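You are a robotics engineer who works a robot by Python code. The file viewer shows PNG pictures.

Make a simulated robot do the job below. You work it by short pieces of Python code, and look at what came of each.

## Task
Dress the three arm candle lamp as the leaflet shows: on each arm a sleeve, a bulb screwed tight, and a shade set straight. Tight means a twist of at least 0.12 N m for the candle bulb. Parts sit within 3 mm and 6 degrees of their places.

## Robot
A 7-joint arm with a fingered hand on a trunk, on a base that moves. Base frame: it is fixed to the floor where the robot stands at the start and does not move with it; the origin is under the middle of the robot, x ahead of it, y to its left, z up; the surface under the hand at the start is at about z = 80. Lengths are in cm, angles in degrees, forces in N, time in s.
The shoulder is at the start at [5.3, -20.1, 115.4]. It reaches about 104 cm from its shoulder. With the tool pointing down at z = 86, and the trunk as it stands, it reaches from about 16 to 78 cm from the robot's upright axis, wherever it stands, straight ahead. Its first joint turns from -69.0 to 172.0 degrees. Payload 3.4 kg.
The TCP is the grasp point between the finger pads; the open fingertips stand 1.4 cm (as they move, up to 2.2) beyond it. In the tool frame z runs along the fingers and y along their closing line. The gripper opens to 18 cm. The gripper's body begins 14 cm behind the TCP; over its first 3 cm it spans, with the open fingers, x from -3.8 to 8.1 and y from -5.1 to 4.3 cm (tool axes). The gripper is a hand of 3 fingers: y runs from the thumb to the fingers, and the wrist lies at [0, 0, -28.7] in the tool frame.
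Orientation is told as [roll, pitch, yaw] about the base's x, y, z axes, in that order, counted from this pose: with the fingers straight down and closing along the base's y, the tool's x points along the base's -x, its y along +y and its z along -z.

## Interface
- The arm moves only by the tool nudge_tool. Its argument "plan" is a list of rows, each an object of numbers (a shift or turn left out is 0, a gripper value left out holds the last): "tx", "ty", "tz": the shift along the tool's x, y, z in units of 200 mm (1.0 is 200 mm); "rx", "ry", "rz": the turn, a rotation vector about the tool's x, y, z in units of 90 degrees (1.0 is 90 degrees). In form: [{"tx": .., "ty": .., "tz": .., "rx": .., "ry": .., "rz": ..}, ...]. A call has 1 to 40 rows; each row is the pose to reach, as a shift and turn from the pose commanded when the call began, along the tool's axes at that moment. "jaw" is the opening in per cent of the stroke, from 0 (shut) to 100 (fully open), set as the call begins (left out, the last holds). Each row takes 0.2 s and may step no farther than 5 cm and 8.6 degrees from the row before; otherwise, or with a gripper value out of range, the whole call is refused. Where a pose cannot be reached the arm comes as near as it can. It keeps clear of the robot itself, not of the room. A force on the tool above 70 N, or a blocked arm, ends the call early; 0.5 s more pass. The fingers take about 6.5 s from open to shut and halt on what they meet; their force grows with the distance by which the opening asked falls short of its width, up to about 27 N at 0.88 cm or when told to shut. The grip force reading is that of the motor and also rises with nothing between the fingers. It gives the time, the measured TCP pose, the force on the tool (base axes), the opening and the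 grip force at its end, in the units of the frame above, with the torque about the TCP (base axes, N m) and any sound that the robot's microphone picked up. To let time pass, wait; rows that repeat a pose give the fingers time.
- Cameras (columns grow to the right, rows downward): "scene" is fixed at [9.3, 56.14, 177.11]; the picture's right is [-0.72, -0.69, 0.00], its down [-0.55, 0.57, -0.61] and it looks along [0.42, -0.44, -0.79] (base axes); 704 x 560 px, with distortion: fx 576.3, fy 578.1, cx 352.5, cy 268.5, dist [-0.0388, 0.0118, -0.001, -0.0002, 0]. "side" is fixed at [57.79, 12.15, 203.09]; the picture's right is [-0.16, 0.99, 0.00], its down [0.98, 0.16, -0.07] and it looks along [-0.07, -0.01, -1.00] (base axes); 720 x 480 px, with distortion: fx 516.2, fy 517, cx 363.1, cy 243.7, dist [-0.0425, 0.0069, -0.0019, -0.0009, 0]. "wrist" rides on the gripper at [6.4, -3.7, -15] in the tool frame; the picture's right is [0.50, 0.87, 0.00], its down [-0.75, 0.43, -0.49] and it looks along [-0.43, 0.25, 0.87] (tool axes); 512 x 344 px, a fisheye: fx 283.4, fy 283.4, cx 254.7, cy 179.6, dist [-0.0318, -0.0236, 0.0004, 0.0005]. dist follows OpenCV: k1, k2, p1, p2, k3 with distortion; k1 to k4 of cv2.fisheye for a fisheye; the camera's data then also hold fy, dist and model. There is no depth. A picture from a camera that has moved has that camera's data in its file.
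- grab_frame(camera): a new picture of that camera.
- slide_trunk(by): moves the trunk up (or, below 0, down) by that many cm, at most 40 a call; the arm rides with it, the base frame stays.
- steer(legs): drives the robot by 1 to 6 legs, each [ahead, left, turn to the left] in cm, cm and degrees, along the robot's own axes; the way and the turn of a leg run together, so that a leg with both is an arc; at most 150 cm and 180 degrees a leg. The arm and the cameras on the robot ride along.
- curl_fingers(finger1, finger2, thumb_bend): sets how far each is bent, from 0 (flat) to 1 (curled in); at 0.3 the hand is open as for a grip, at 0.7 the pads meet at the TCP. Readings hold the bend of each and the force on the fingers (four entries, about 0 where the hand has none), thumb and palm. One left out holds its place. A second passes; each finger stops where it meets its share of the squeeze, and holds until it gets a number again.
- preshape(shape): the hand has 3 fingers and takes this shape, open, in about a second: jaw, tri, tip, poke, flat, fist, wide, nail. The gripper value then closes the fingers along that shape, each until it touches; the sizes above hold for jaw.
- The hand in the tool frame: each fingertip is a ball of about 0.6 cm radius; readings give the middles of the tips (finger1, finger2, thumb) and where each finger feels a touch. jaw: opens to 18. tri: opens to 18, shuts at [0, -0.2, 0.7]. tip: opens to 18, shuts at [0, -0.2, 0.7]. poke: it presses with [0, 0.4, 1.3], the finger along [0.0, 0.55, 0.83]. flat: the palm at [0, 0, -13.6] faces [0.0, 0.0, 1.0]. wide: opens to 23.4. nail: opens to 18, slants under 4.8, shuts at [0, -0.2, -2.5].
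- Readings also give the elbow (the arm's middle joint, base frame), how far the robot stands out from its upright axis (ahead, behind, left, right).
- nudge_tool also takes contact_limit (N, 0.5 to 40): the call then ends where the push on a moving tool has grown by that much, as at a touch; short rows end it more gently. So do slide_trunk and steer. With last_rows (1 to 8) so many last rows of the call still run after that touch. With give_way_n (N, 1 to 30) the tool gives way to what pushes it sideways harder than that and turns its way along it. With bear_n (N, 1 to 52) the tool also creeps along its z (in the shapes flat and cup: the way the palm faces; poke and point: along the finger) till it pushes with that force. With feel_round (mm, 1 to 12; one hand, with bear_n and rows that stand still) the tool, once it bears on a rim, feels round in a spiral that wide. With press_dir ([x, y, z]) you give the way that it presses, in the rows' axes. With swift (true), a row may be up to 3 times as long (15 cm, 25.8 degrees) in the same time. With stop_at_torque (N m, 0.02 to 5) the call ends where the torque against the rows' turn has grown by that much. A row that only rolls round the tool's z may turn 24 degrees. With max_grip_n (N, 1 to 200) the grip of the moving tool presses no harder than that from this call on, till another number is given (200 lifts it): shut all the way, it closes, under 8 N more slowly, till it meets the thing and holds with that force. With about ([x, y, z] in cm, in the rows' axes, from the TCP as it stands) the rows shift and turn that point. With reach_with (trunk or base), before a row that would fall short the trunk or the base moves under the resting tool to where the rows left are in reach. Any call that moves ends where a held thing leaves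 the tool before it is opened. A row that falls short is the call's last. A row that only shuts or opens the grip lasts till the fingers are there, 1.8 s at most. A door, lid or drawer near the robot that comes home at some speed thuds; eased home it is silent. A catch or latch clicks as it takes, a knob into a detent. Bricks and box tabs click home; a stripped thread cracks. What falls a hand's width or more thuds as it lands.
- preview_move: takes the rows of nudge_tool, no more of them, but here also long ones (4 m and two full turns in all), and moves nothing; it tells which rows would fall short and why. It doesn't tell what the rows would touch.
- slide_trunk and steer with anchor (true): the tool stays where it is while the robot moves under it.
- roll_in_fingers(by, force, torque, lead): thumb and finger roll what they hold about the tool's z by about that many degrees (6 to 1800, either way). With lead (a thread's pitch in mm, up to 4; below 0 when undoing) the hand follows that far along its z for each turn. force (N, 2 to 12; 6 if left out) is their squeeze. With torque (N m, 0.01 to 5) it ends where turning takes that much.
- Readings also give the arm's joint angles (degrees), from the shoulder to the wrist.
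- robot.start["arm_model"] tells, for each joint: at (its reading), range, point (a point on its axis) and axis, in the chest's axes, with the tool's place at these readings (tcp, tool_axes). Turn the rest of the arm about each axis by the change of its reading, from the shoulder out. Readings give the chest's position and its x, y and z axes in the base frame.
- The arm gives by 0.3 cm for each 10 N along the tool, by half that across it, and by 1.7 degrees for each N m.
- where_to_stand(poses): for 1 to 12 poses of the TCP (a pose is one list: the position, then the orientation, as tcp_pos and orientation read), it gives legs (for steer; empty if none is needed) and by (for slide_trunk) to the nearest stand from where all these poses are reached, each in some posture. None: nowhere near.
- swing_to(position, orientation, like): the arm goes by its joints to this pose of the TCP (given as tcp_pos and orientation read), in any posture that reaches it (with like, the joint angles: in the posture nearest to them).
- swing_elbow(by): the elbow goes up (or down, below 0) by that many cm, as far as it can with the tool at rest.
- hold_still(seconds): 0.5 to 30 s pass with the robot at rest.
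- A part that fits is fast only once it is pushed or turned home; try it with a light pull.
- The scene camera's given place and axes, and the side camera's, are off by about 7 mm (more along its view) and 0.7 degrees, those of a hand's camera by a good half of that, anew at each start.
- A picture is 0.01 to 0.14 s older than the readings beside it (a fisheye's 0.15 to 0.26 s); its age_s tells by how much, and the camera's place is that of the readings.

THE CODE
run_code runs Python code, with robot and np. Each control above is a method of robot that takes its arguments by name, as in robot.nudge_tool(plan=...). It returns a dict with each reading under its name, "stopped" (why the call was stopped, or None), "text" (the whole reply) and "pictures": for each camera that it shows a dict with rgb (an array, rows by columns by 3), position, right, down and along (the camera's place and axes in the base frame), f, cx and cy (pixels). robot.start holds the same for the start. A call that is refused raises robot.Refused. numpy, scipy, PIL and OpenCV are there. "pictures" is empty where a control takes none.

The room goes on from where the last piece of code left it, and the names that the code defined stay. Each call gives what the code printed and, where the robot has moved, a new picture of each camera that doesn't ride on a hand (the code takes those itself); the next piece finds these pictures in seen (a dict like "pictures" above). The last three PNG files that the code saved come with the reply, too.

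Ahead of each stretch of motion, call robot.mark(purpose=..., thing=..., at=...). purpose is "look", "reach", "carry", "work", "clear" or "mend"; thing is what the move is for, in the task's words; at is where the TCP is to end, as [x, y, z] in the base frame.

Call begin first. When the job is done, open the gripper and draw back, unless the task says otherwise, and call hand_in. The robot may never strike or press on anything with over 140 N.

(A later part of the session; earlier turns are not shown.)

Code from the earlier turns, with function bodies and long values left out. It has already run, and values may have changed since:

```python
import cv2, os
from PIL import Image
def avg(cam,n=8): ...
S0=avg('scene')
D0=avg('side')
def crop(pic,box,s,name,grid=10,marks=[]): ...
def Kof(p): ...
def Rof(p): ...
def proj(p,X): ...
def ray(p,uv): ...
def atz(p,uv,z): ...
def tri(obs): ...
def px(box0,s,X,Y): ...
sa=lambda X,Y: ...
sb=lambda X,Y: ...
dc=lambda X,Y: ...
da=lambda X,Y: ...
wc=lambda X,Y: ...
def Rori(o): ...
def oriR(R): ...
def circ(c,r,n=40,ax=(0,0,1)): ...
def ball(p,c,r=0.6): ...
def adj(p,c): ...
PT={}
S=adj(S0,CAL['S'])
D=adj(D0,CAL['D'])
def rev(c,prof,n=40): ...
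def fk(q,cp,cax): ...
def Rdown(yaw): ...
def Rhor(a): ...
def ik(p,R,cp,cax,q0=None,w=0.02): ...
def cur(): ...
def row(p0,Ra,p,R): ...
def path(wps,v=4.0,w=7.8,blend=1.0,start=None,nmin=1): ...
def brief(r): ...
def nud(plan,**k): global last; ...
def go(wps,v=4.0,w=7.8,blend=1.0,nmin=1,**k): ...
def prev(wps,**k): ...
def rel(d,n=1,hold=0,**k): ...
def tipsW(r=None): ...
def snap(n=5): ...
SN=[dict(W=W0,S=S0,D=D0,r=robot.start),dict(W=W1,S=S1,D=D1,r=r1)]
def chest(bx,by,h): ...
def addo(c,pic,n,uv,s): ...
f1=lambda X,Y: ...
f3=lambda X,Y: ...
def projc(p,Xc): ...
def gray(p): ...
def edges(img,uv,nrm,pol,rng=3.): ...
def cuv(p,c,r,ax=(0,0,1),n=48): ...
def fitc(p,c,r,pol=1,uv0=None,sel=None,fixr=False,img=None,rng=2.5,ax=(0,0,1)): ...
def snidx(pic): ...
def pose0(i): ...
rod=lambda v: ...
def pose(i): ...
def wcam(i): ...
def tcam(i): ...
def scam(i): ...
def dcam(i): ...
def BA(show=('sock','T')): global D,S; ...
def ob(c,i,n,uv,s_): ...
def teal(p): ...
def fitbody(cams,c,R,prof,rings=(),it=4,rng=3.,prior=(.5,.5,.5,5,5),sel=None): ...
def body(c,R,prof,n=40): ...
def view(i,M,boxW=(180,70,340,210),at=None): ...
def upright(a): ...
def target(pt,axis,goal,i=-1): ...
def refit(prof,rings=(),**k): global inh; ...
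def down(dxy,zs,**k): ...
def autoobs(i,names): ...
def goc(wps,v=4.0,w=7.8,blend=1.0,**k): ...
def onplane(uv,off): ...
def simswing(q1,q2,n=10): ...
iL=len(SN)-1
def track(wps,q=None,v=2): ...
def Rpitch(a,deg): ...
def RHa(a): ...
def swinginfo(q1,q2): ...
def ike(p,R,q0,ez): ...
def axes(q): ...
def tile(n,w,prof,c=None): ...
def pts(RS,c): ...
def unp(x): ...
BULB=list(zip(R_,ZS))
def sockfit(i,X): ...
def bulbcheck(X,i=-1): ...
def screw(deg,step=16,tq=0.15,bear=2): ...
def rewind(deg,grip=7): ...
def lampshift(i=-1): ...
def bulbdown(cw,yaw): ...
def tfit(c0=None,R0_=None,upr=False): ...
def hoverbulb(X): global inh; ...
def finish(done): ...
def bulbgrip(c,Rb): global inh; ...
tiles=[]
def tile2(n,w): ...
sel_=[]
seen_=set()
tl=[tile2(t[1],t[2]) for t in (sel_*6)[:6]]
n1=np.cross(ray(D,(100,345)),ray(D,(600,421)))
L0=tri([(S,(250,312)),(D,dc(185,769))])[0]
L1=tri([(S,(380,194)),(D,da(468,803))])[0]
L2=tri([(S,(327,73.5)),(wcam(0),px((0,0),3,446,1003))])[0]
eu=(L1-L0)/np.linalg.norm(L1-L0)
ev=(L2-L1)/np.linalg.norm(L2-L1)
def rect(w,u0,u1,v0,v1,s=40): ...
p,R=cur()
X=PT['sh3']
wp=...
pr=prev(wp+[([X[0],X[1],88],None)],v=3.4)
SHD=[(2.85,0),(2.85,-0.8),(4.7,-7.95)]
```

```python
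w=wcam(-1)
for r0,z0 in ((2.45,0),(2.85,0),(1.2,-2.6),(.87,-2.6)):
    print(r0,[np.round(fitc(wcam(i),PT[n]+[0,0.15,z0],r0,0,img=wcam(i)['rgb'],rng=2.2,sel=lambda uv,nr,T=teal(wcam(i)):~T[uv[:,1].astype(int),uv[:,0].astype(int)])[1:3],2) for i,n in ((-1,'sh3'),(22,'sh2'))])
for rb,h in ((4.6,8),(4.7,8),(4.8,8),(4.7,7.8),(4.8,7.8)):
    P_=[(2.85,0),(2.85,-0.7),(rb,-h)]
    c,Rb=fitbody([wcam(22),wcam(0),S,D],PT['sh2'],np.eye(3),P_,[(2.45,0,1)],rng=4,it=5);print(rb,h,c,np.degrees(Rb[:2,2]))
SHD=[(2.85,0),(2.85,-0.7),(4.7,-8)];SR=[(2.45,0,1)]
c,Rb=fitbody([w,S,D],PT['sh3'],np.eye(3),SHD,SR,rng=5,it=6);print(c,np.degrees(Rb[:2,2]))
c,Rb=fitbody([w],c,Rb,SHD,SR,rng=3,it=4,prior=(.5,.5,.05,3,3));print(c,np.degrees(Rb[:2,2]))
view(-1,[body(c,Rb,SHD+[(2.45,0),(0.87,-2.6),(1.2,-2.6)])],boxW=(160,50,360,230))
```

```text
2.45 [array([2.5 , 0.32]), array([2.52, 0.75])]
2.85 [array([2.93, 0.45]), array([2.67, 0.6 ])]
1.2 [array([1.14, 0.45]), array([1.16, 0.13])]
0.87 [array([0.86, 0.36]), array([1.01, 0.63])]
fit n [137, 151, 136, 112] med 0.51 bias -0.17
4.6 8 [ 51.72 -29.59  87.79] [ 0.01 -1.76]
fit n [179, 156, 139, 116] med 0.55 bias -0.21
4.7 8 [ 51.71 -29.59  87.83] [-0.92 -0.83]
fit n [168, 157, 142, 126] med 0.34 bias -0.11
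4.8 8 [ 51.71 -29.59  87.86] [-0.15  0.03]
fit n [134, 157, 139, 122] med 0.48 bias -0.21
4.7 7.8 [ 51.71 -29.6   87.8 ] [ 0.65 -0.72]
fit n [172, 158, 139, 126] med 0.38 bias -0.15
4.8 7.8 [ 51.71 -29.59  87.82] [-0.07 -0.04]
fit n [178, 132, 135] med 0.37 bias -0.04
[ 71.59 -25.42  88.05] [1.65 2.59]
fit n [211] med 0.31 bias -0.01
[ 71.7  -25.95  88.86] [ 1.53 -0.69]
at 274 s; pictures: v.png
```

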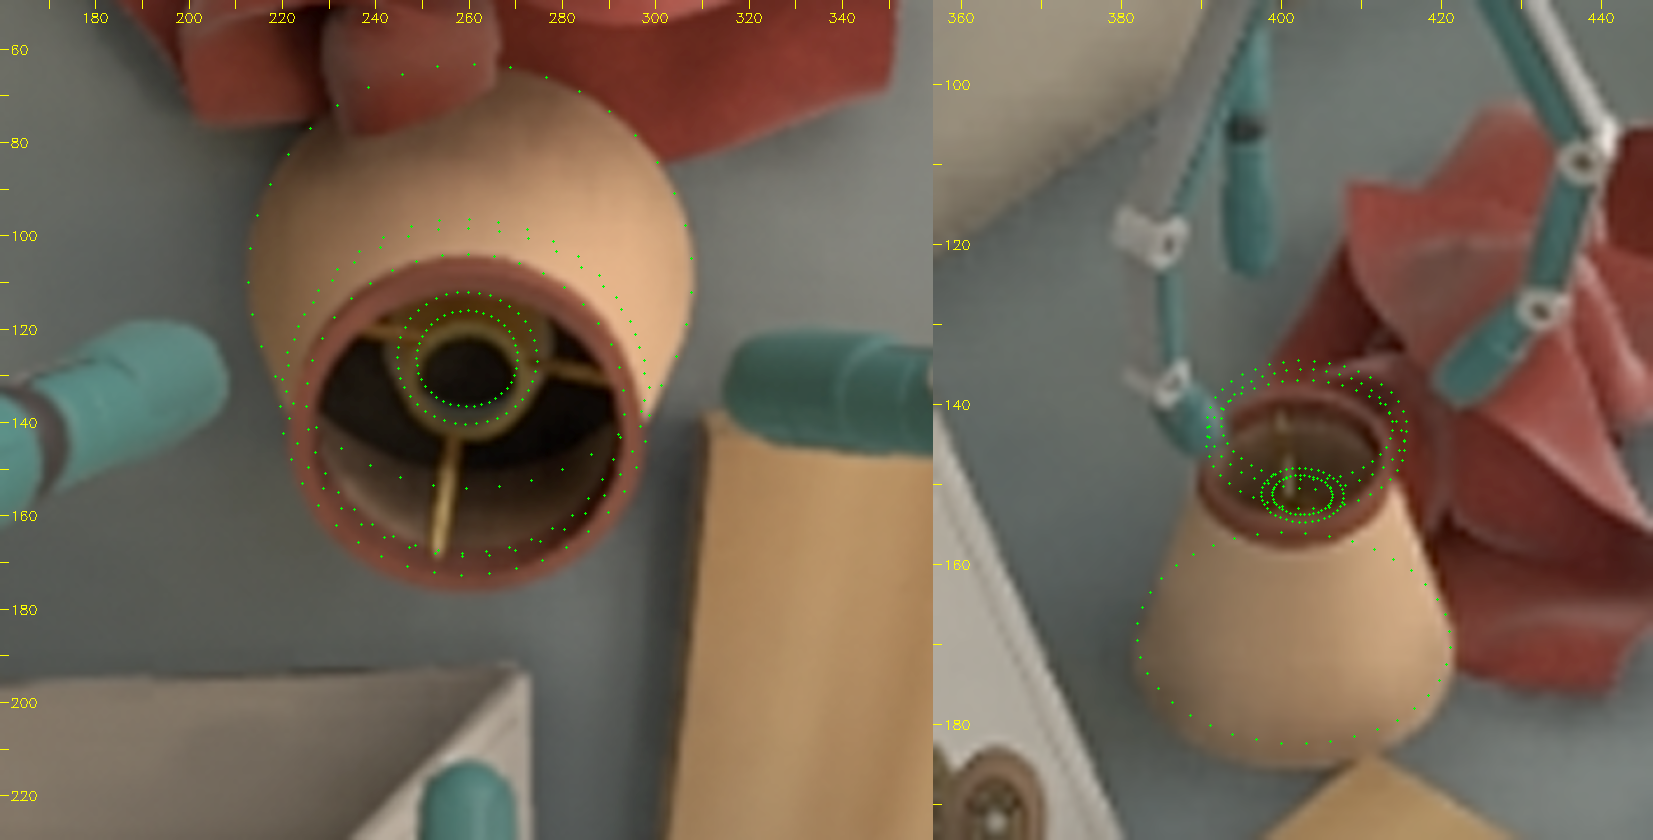

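```python
SHD=[(2.87,0),(2.87,-0.7),(4.8,-7.9)];SHV=SHD+[(0.87,-2.55),(1.16,-2.55)]
for n,cams in (('sh2',[wcam(22),wcam(-1),S,D]),('sh1',[wcam(0),S,D]),('sh3',[S,D]),('sh3',[w,S,D])):
    c,Rb=fitbody(cams,PT[n]+([0,.2,0] if n=='sh3' else 0),rod([-2.5,1.5,0]) if n=='sh3' else np.eye(3),SHD,rng=3.5,it=6);print(n,c,np.degrees(Rb[:2,2]))
c3,R3=c,Rb
view(-1,[body(c,Rb,SHV)],boxW=(160,50,360,230))
e=atz(w,px((160,50),840/180,438,552),c[2]-0.6)-c;print('spoke',np.degrees(np.arctan2(e[1],e[0])))
```

```text
fit n [139, 185, 92, 75] med 0.38 bias 0.13
sh2 [ 51.67 -29.54  87.7 ] [-0.55 -0.21]
fit n [108, 85, 75] med 0.31 bias 0.19
sh1 [ 49.99 -12.    89.46] [-1.26  0.77]
fit n [82, 87] med 0.15 bias 0.05
sh3 [ 71.59 -25.55  87.54] [1.36 3.69]
fit n [196, 85, 87] med 0.25 bias 0.05
sh3 [ 71.64 -25.18  88.24] [1.31 4.  ]
spoke 79.08377909246849
at 274 s; pictures: v.png
```

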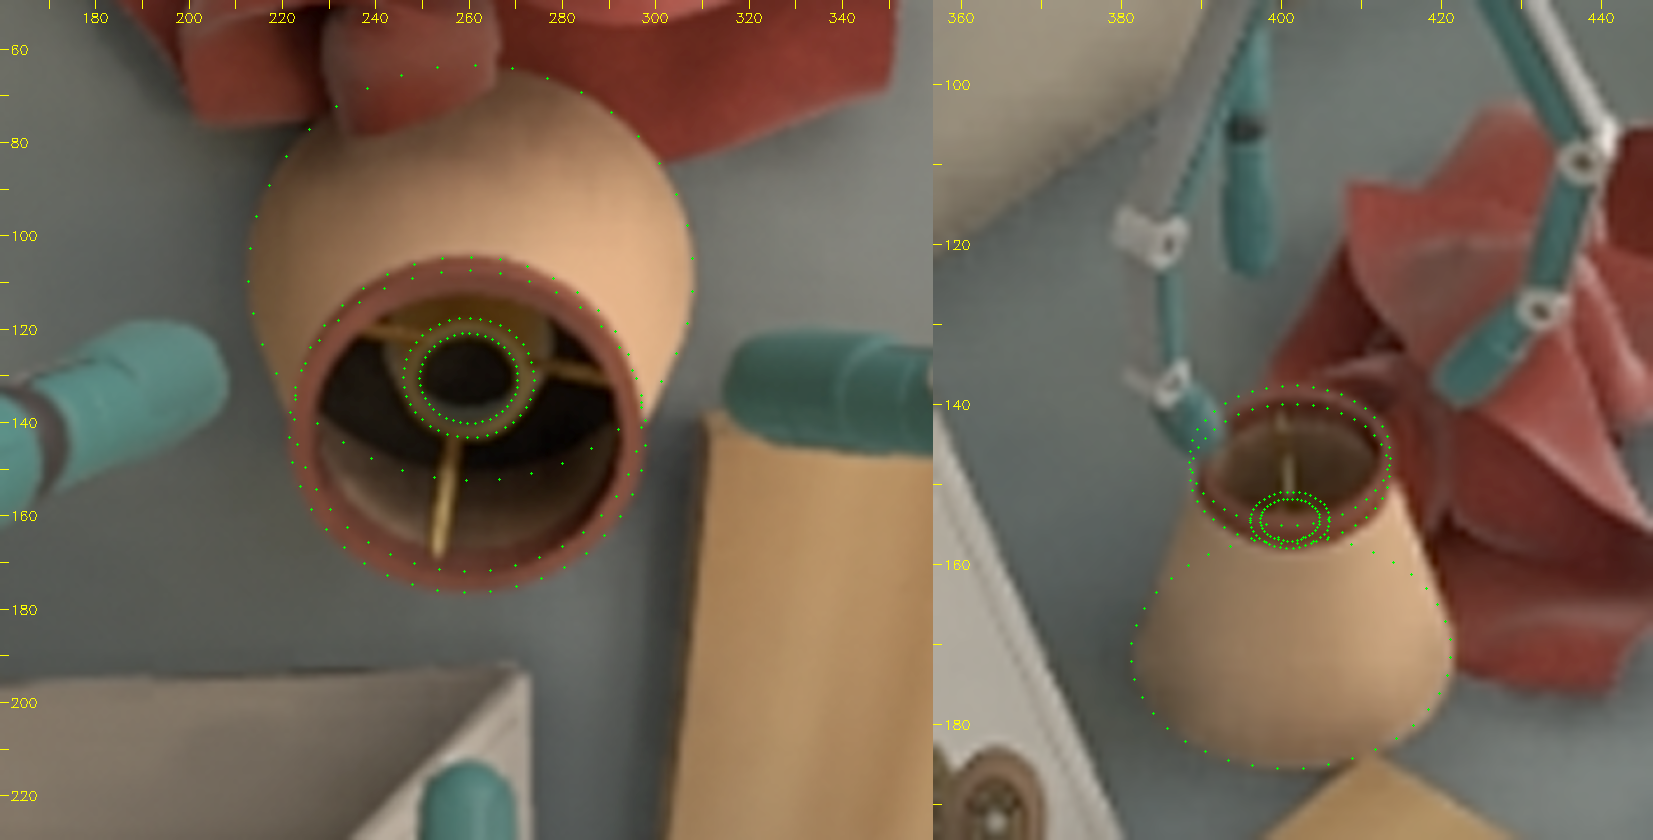

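```python
def shadedown(c,Rb,yaw):
    Rg=upright(Rb[:,2]).T@Rdown(yaw);Gp=c+0.2*Rb[:,2]
    pl=path([(Gp+2*Rb[:,2],Rg),(Gp,Rg)],v=1.4,w=3,start=pose(-1))[0];nud(pl+[pl[-1]],jaw=37)
    snap();return sfit(np.array([0,0,0.2]),np.diag([1.,-1,-1]))
def sfit(c0,R0_,both=True,box=(160,60,360,240)):
    p,R=pose(-1)
    c,Rb=fitbody([wcam(-1)]+([scam(-1)] if both else []),p+R@c0,R@R0_,SHD,rng=4,it=6,prior=(.5,.5,.1,3,3))
    ct,Rt=R.T@(c-p),R.T@Rb;print('top in tool',ct,'tilt in tool',np.degrees(Rt[:2,2]),'world',c,np.degrees(Rb[:2,2]))
    view(-1,[body(c,Rb,SHV)],boxW=box);return ct,Rt
inh=shadedown(c3,R3,60)
```

```text
clock: 275.6 | tcp_pos: [71.57, -25.2, 88.42] | orientation: [-0.8, 4.0, 59.8] | wrist_force: [0.3, 0.4, -0.2] | moment: [-0.04, -0.01, 0.0] | finger_gap: 6.6 | grasp_force: 0.1 | finger forces: [0.0, 0.1, 0.0, 0.0, 0.1, 0.1] | fingertips: [[3.32, 2.0, 0.77], [-3.47, 2.0, 0.83], [-0.01, -3.98, 0.87]] | joint angles: [77.9, 110.5, -97.5, 54.2, -77.6, 76.1, 15.5] | elbow: [37.59, -16.47, 125.95] | joints allow a turn about the tool's z of: [160.0, -180.0]
fit n [204, 82] med 0.21 bias 0.06
top in tool [-0.05  0.06  0.57] tilt in tool [-1.04  1.04] world [ 71.63 -25.15  87.83] [0.98 5.28]
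at 276 s; pictures: scene, side, v.png
```

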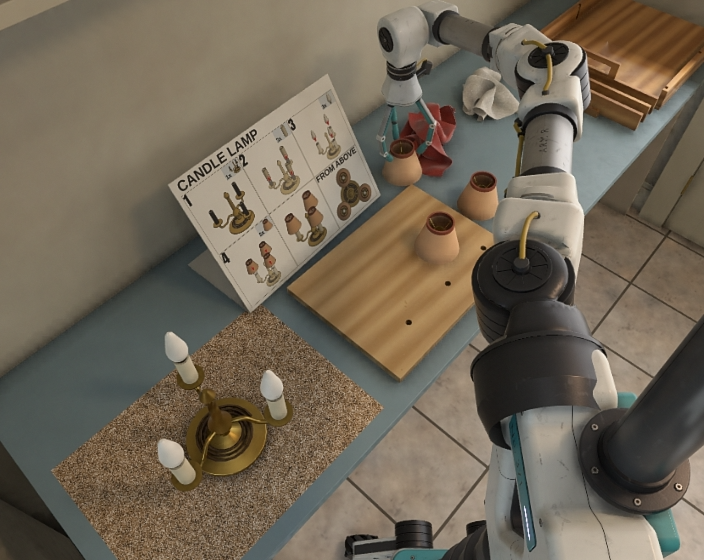

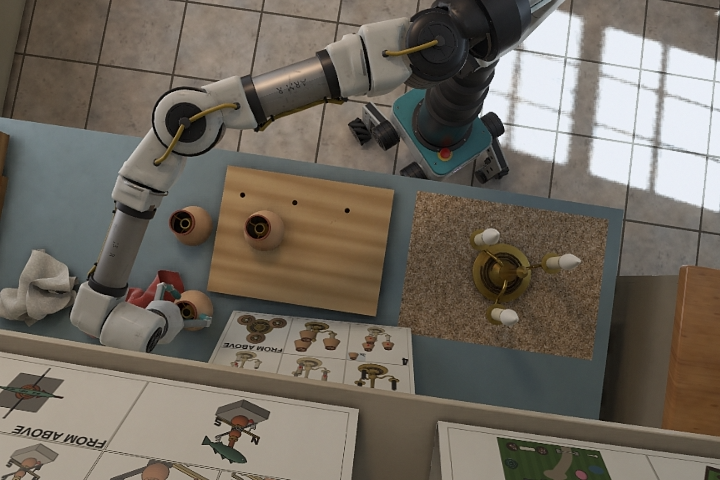

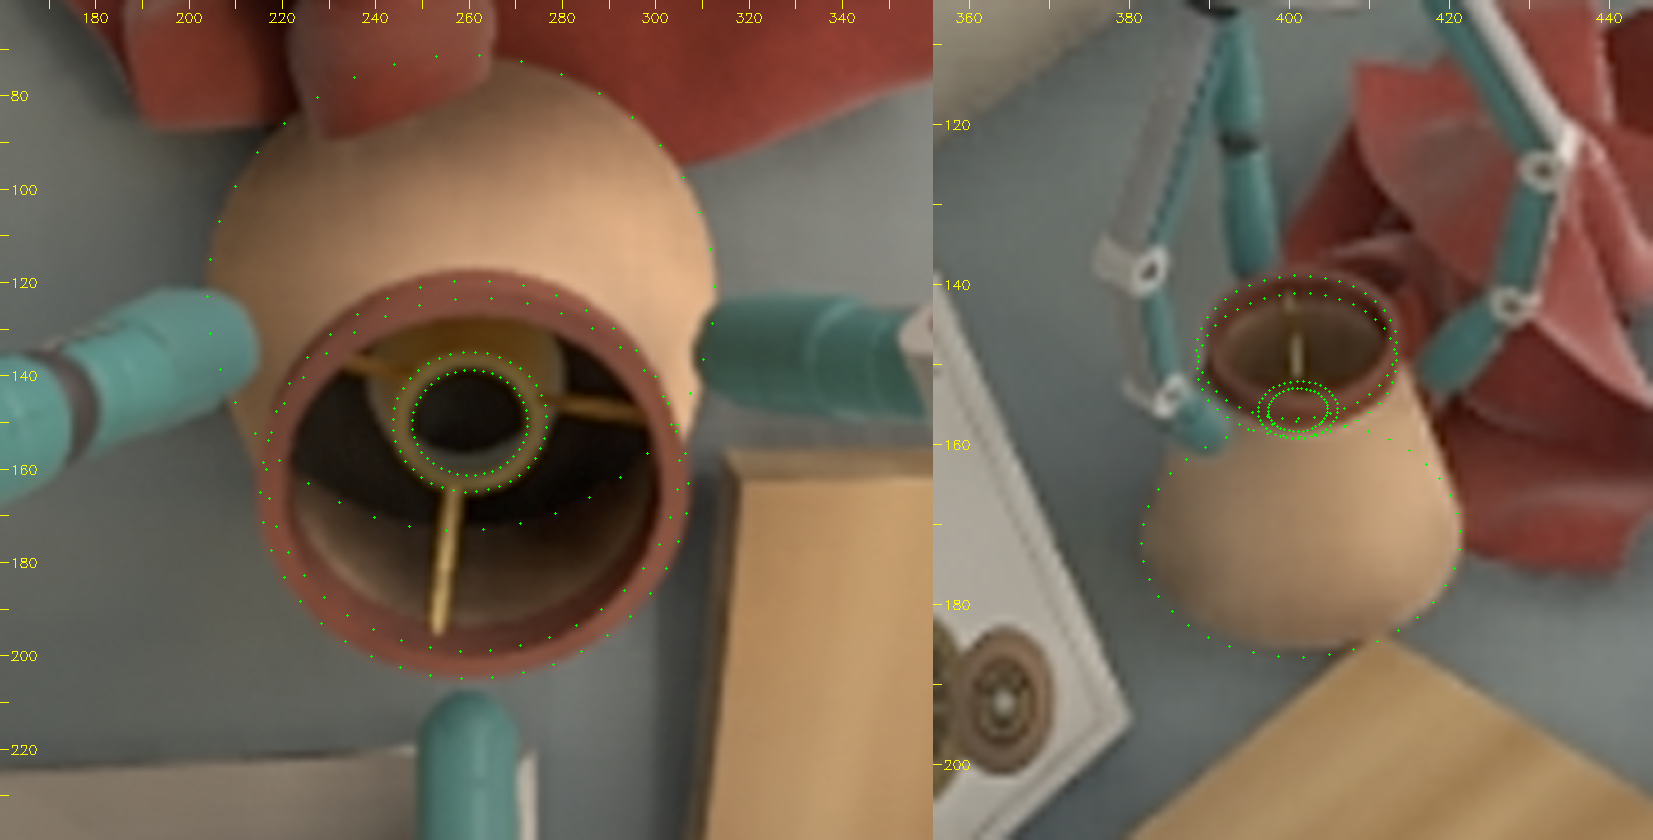

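```python
nud([dict(tz=0.15/20)]*6,jaw=0,max_grip_n=6)
snap();inh=sfit(np.array([0,0,0.15]),inh[1])
```

```text
clock: 276.8 | tcp_pos: [71.78, -25.15, 88.24] | orientation: [-0.7, 3.8, 59.7] | wrist_force: [1.5, -0.1, 0.0] | mean force: [-0.11, -0.34, 0.38] | moment: [0.05, 0.05, 0.0] | finger_gap: 5.12 | grasp_force: 6.0 | finger forces: [5.9, 4.9, 0.1, 0.0, 6.1, 0.0] | fingertips: [[2.79, 1.73, 0.76], [-2.69, 1.63, 0.7], [0.06, -3.17, 0.7]] | touch: [[2.47, 1.48, 0.8], [-2.36, 1.37, 0.83], [0.03, -2.73, 0.85]] | joint angles: [77.9, 110.4, -97.8, 54.2, -77.4, 75.9, 15.5] | elbow: [37.22, -16.88, 125.93] | joints allow a turn about the tool's z of: [160.0, -180.0]
fit n [179, 84] med 0.19 bias 0.0
top in tool [-0.01  0.03  0.1 ] tilt in tool [-0.86  0.1 ] world [ 71.71 -25.14  88.16] [1.65 4.49]
at 277 s; pictures: scene, side, v.png
```

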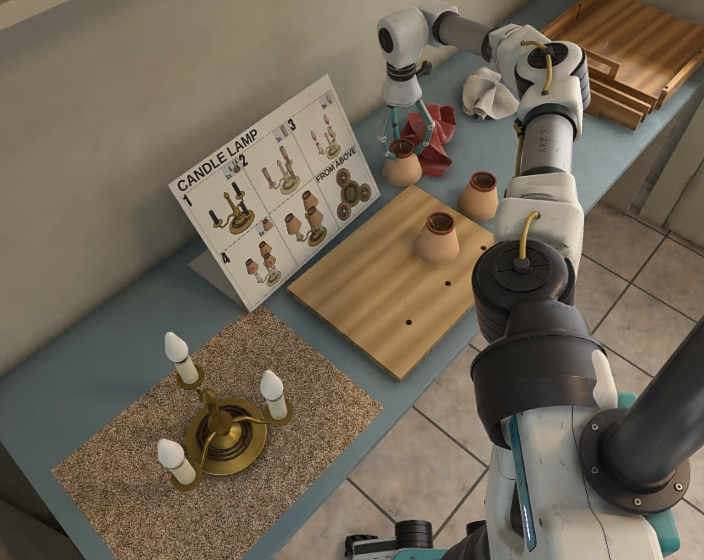

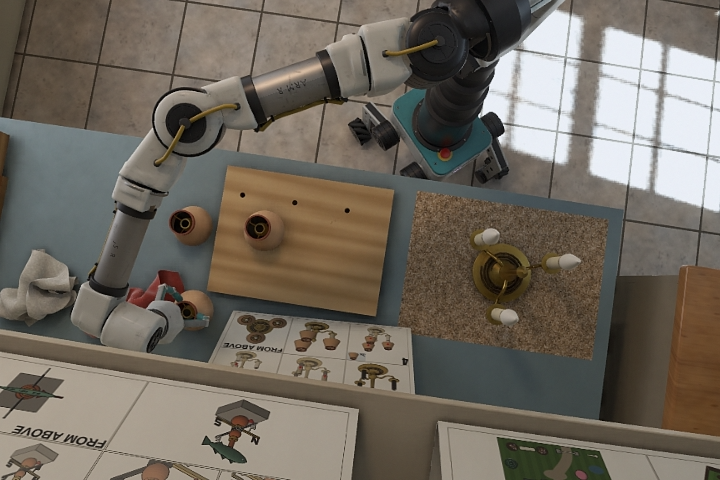

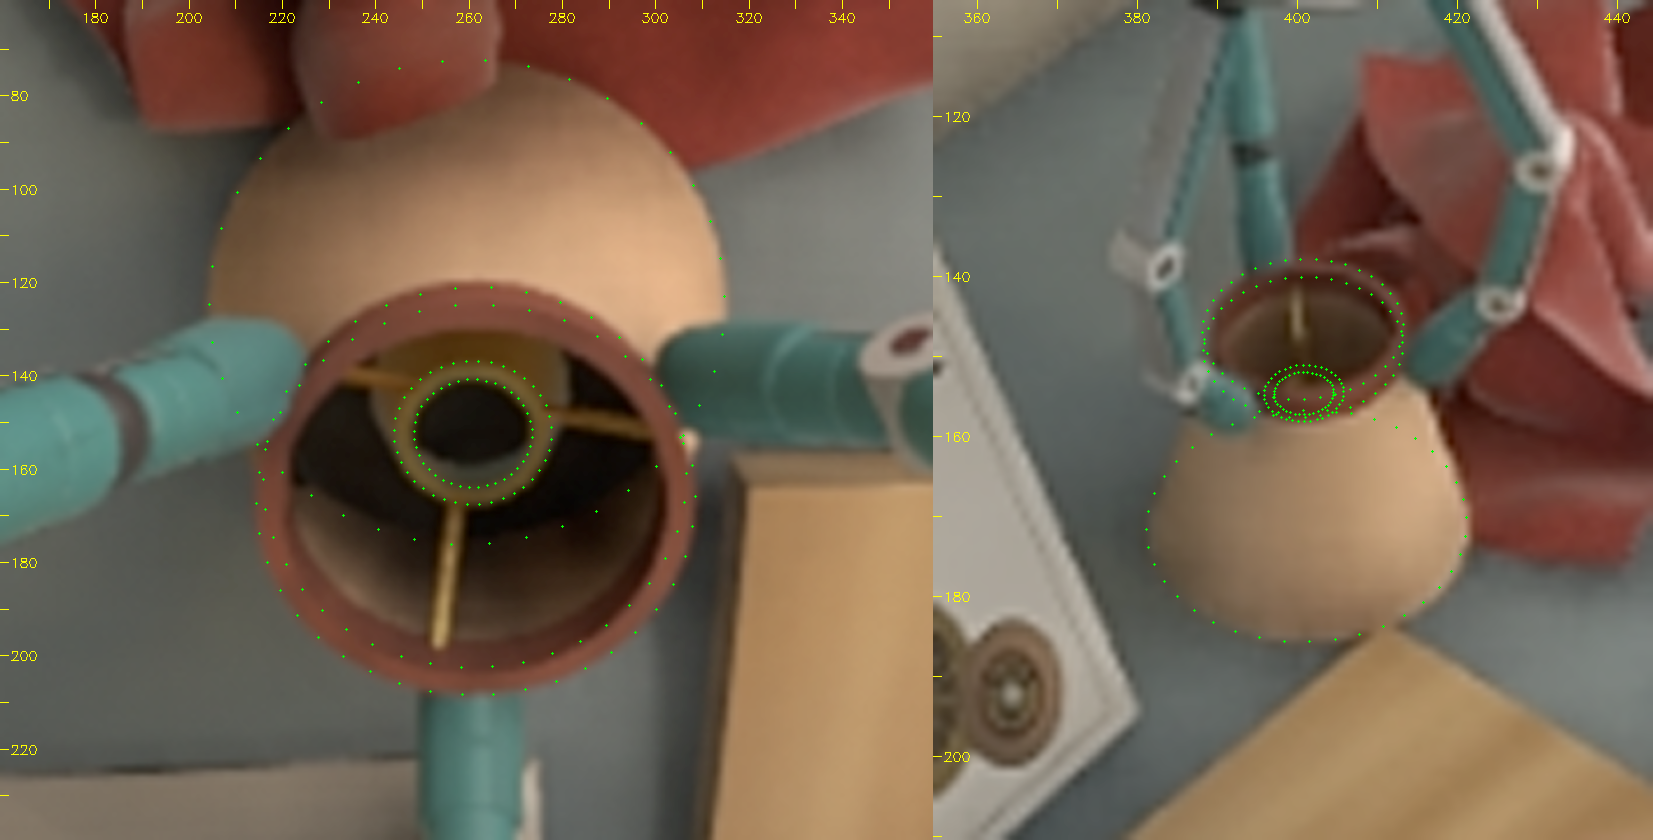

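```python
TIP={}
for k in 'ABC':
    X=PT['sock'+k]
    c,_=fitbody([scam(-1),dcam(-1)],X+[0,0,7.3],np.eye(3),BULB,prior=(.5,.5,.5,.01,.01),rng=3,sel=lambda ci,L,E:L[:,2]>-5.8);TIP[k]=c;print(k,c,c-X)
TC=TIP['C']
wp1=[([71.7,-24.2,90.5],None),([70.5,-23.6,95],Rdown(60))]
wp=[([62,-20,102],Rdown(68)),([56,14,112],Rdown(92)),([TC[0],TC[1],112.2],Rdown(122))]
pr=prev(wp1+wp+[([TC[0],TC[1],102.5],None)],v=3.2)
if 'every row is in reach' in pr['text']:
    robot.mark(purpose='carry',thing='shade',at=[float(TC[0]),float(TC[1]),103.3])
    go(wp1,v=1.4,w=2)
    snap();inh=sfit(*inh)
```

```text
fit n [38, 27] med 0.15 bias -0.05
A [ 44.72  37.21 101.88] [0.02 0.01 7.22]
fit n [39, 26] med 0.05 bias 0.05
B [ 60.55  43.3  101.87] [ 0.06 -0.14  7.23]
fit n [41, 27] med 0.15 bias 0.05
C [ 47.35  53.94 101.87] [ 0.16 -0.02  7.22]
35 every row is in reach
fingertips at the last pose, as now bent (base frame): [[47.3, 50.7, 101.4], [44.5, 55.4, 101.4], [50.0, 55.6, 101.4]]
clock: 278.8 | tcp_pos: [70.31, -23.75, 95.06] | orientation: [0.1, 0.7, 59.8] | wrist_force: [0.5, -0.3, -0.1] | moment: [0.02, 0.01, 0.0] | finger_gap: 5.11 | grasp_force: 6.6 | finger forces: [6.2, 4.4, 0.0, 0.1, 6.4, 0.1] | fingertips: [[2.82, 1.62, 0.75], [-2.69, 1.63, 0.7], [0.06, -3.17, 0.7]] | touch: [[2.57, 1.4, 0.75], [-2.4, 1.38, 0.9], [-0.03, -2.78, 0.85]] | joint angles: [76.7, 115.5, -86.7, 59.6, -79.6, 84.0, 16.8] | elbow: [34.63, -17.77, 127.44] | joints allow a turn about the tool's z of: [160.0, -180.0]
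fit n [192, 90] med 0.2 bias 0.02
top in tool [-0.06  0.04  0.18] tilt in tool [-1.48  0.19] world [ 70.33 -23.62  94.89] [0.98 1.98]
at 279 s; pictures: scene, side, v.png
```

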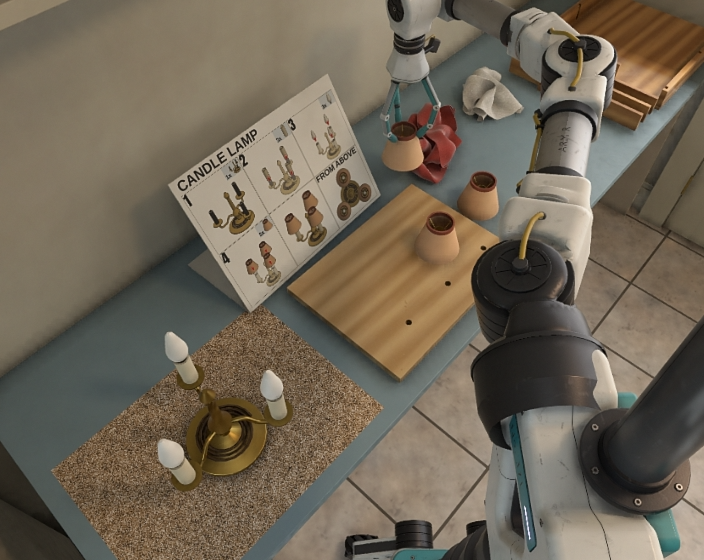

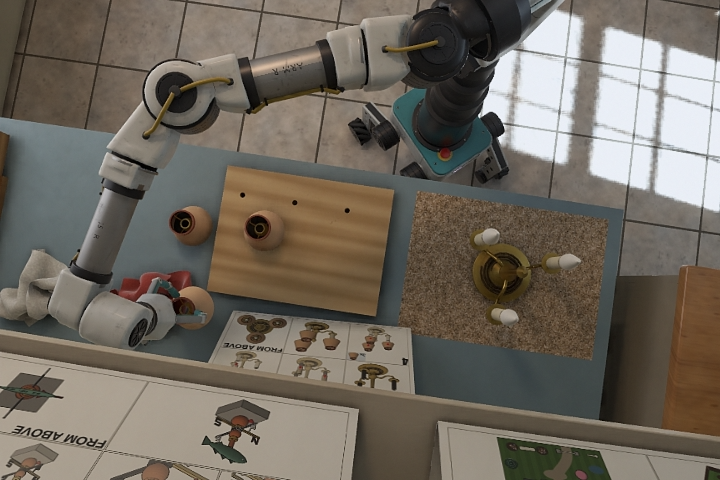

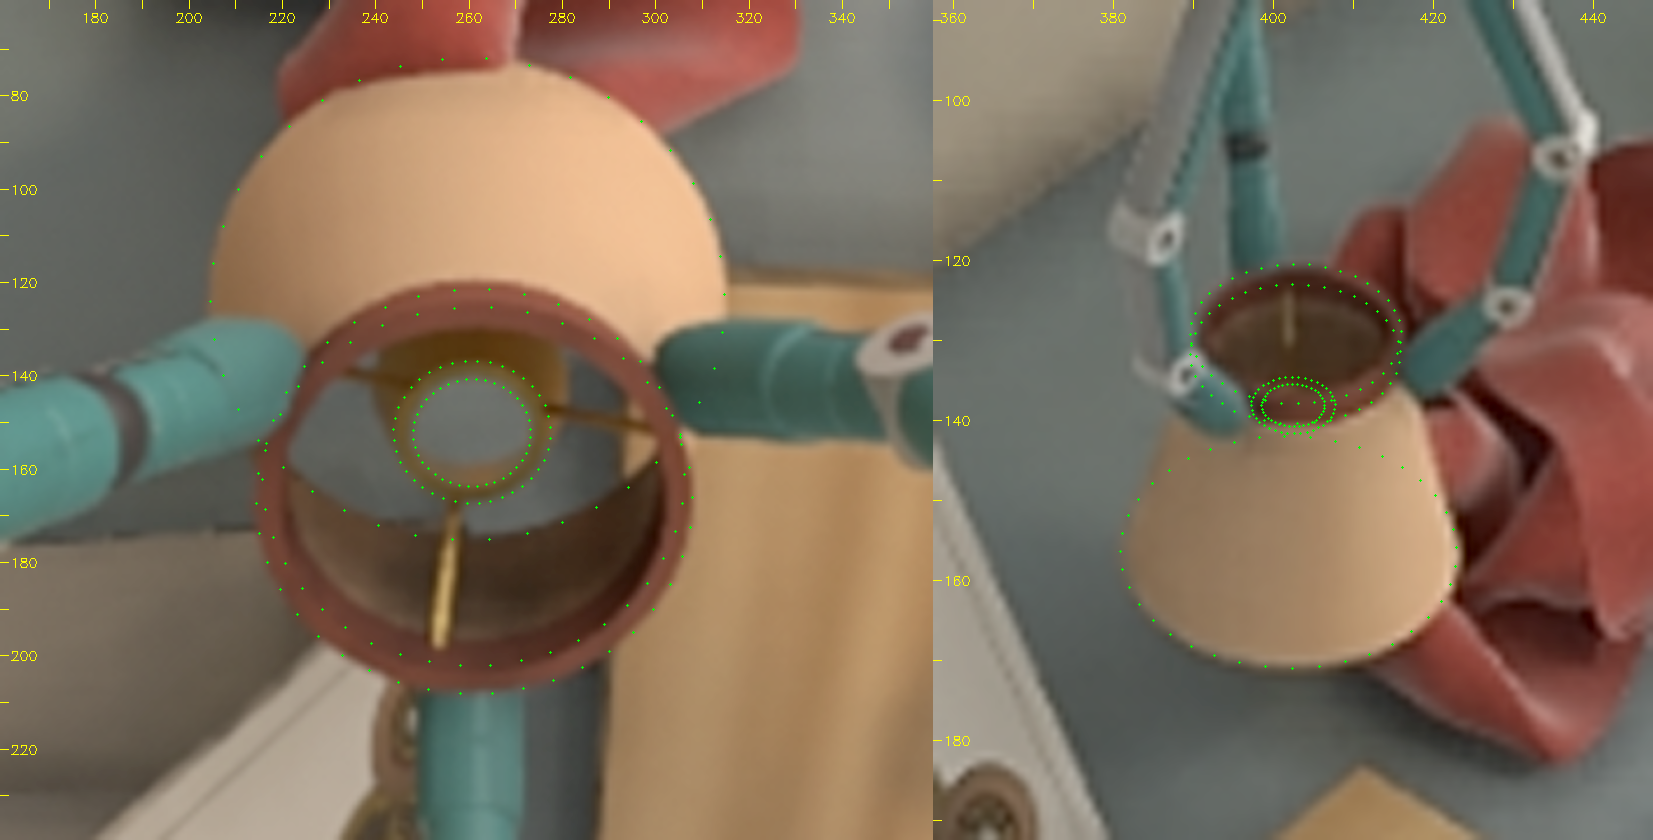

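```python
last=robot.hold_still(seconds=0.5);brief(last);snap()
def clothview():
    a=np.hstack([crop(q,(370,85,470,200),5,None) for q in (S0,SN[-1]['S'])]);b=np.hstack([crop(q,(65,255,230,355),3,None) for q in (D0,SN[-1]['D'])])
    b=cv2.resize(b,(a.shape[1],b.shape[0]));Image.fromarray(np.vstack([a,b])).save('a.png')
    crop(SN[-1]['W'],(130,0,400,200),5,'c.png')
clothview()
```

```text
clock: 279.5 | tcp_pos: [70.3, -23.74, 95.01] | orientation: [0.0, 0.3, 59.8] | wrist_force: [-0.8, 0.3, -0.1] | mean force: [-0.09, -0.06, -0.2] | moment: [0.02, -0.01, 0.02] | finger_gap: 5.17 | grasp_force: 6.1 | finger forces: [6.3, 4.4, 0.1, 0.1, 6.6, 0.0] | fingertips: [[2.82, 1.62, 0.75], [-2.69, 1.63, 0.7], [0.06, -3.17, 0.7]] | touch: [[2.52, 1.26, 0.78], [-2.3, 1.25, 0.86], [0.11, -2.84, 0.82]] | joint angles: [77.0, 115.7, -87.0, 59.6, -79.3, 83.8, 16.6] | elbow: [34.32, -18.09, 127.33]
at 280 s; pictures: scene, side, a.png, c.png
```

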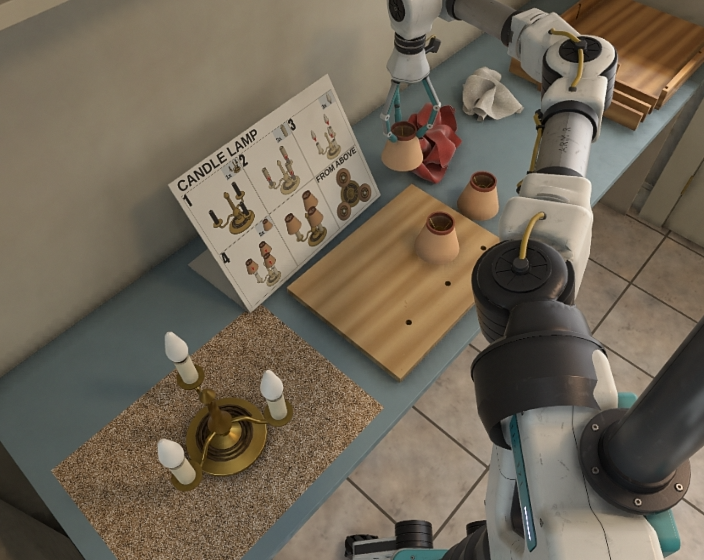

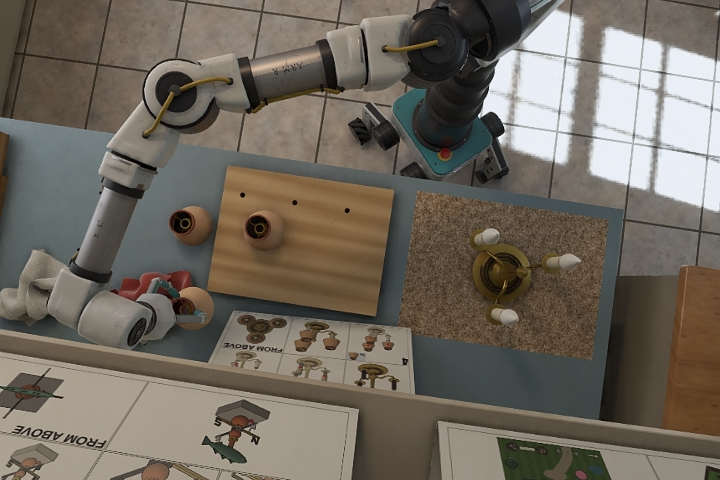

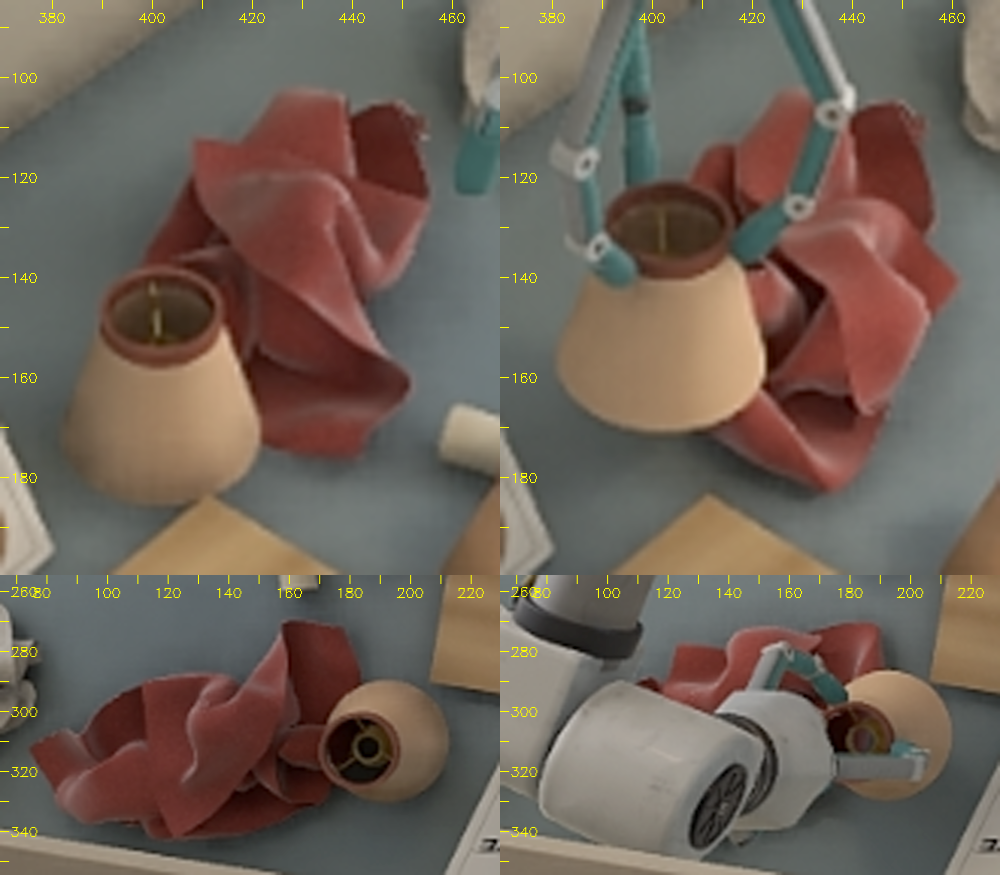

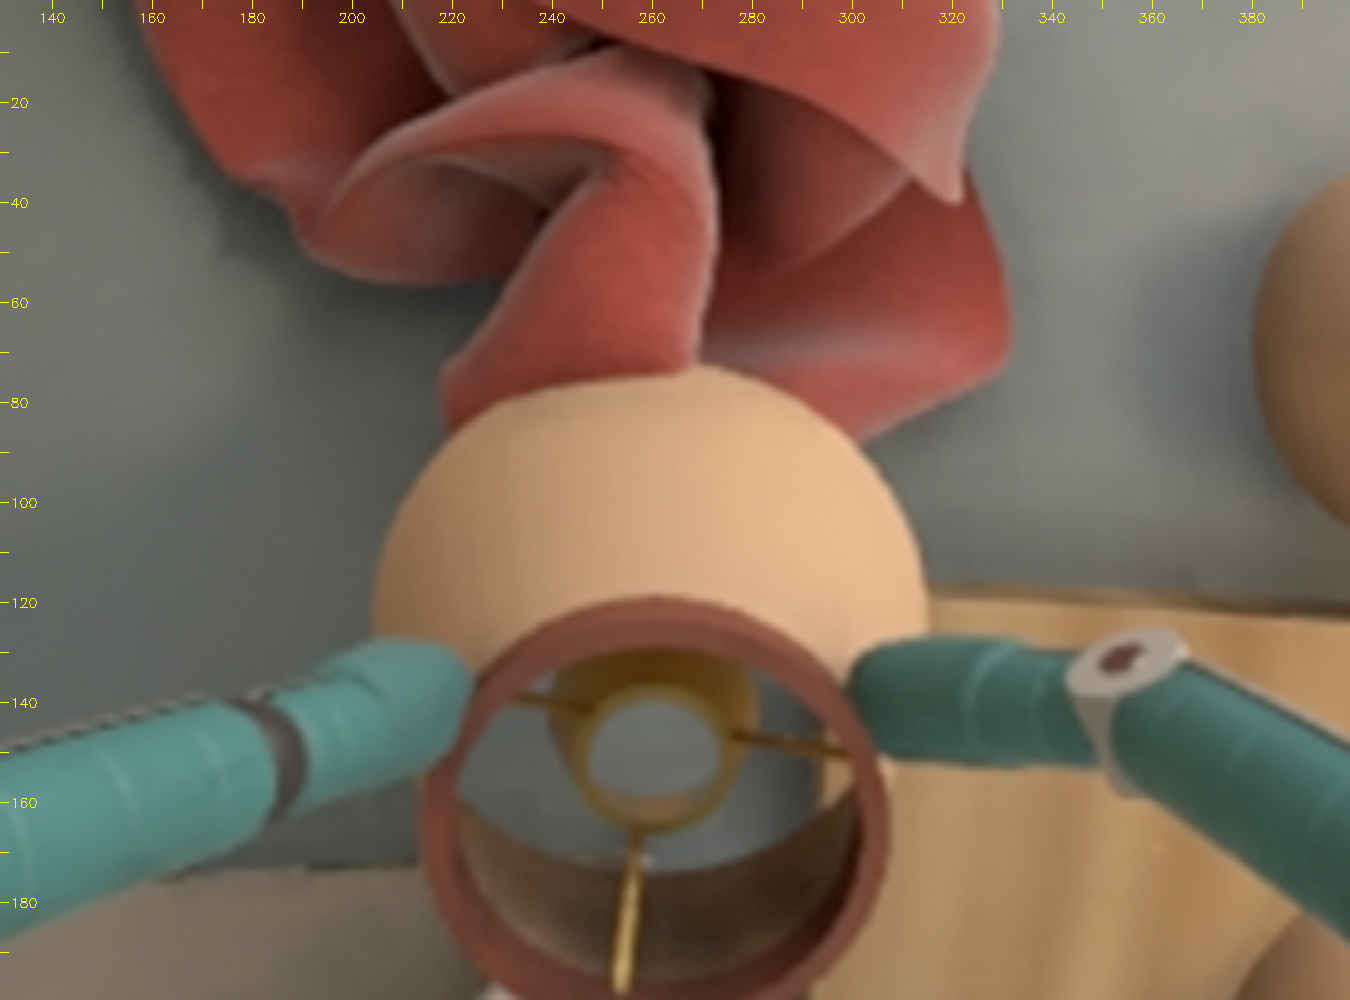

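```python
snap(); clothview(); print(cur())
```

```text
(array([ 70.3 , -23.74,  95.01]), array([[-0.5 , -0.86, -0.  ],
       [-0.86,  0.5 , -0.  ],
       [ 0.01,  0.  , -1.  ]]))
at 280 s; pictures: a.png, c.png
```

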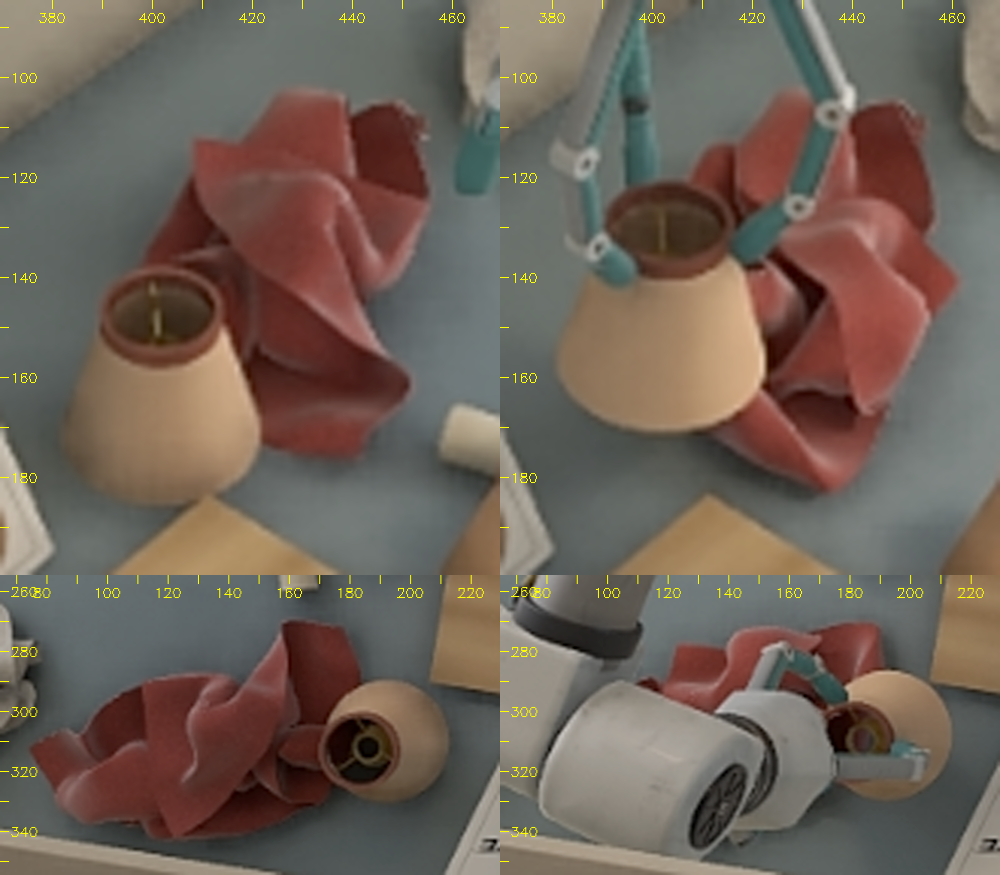

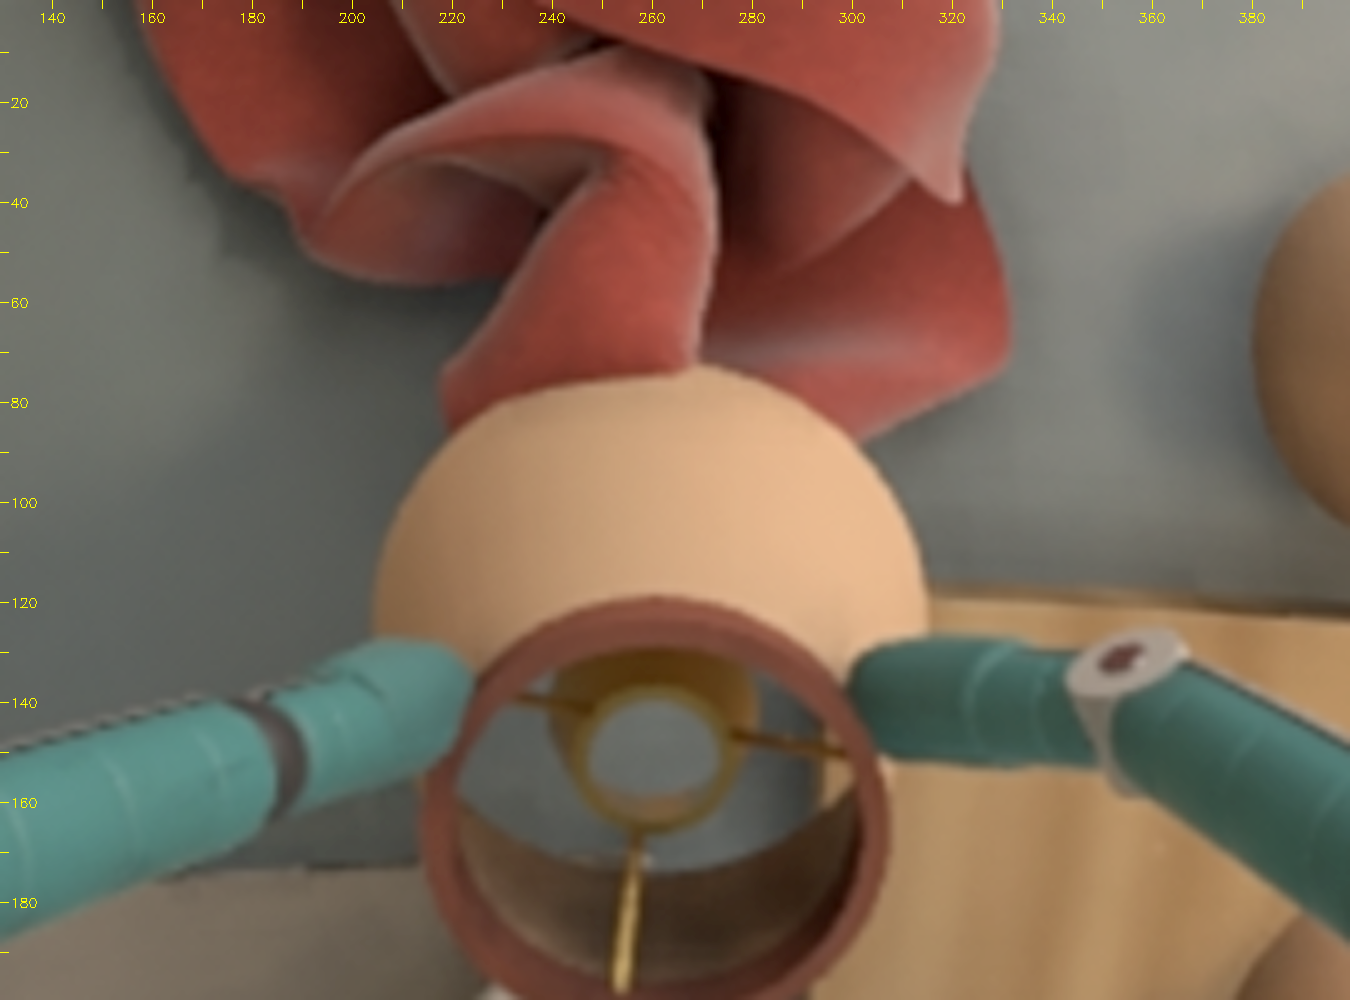

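```python
p,R=cur()
pl=path([([67.8,-21.2,95.8],Rdown(61))],v=0.8,w=2)[0]
nud(pl+[pl[-1]]*2)
snap(); clothview()
```

```text
clock: 281.6 | tcp_pos: [67.81, -21.07, 95.81] | orientation: [0.0, 0.3, 61.2] | wrist_force: [0.5, 0.2, -0.4] | mean force: [-0.27, -0.02, -0.15] | moment: [0.01, -0.02, 0.0] | finger_gap: 5.17 | grasp_force: 5.6 | finger forces: [6.2, 4.5, 0.0, 0.1, 6.3, 0.0] | fingertips: [[2.82, 1.62, 0.75], [-2.73, 1.49, 0.7], [0.06, -3.17, 0.7]] | touch: [[2.52, 1.35, 0.9], [-2.46, 1.33, 0.91], [-0.1, -2.81, 0.74]] | joint angles: [77.0, 120.2, -85.6, 69.6, -80.2, 84.1, 20.8] | elbow: [31.82, -19.04, 128.0] | joints allow a turn about the tool's z of: [150.0, -190.0]
at 282 s; pictures: scene, side, a.png, c.png
```

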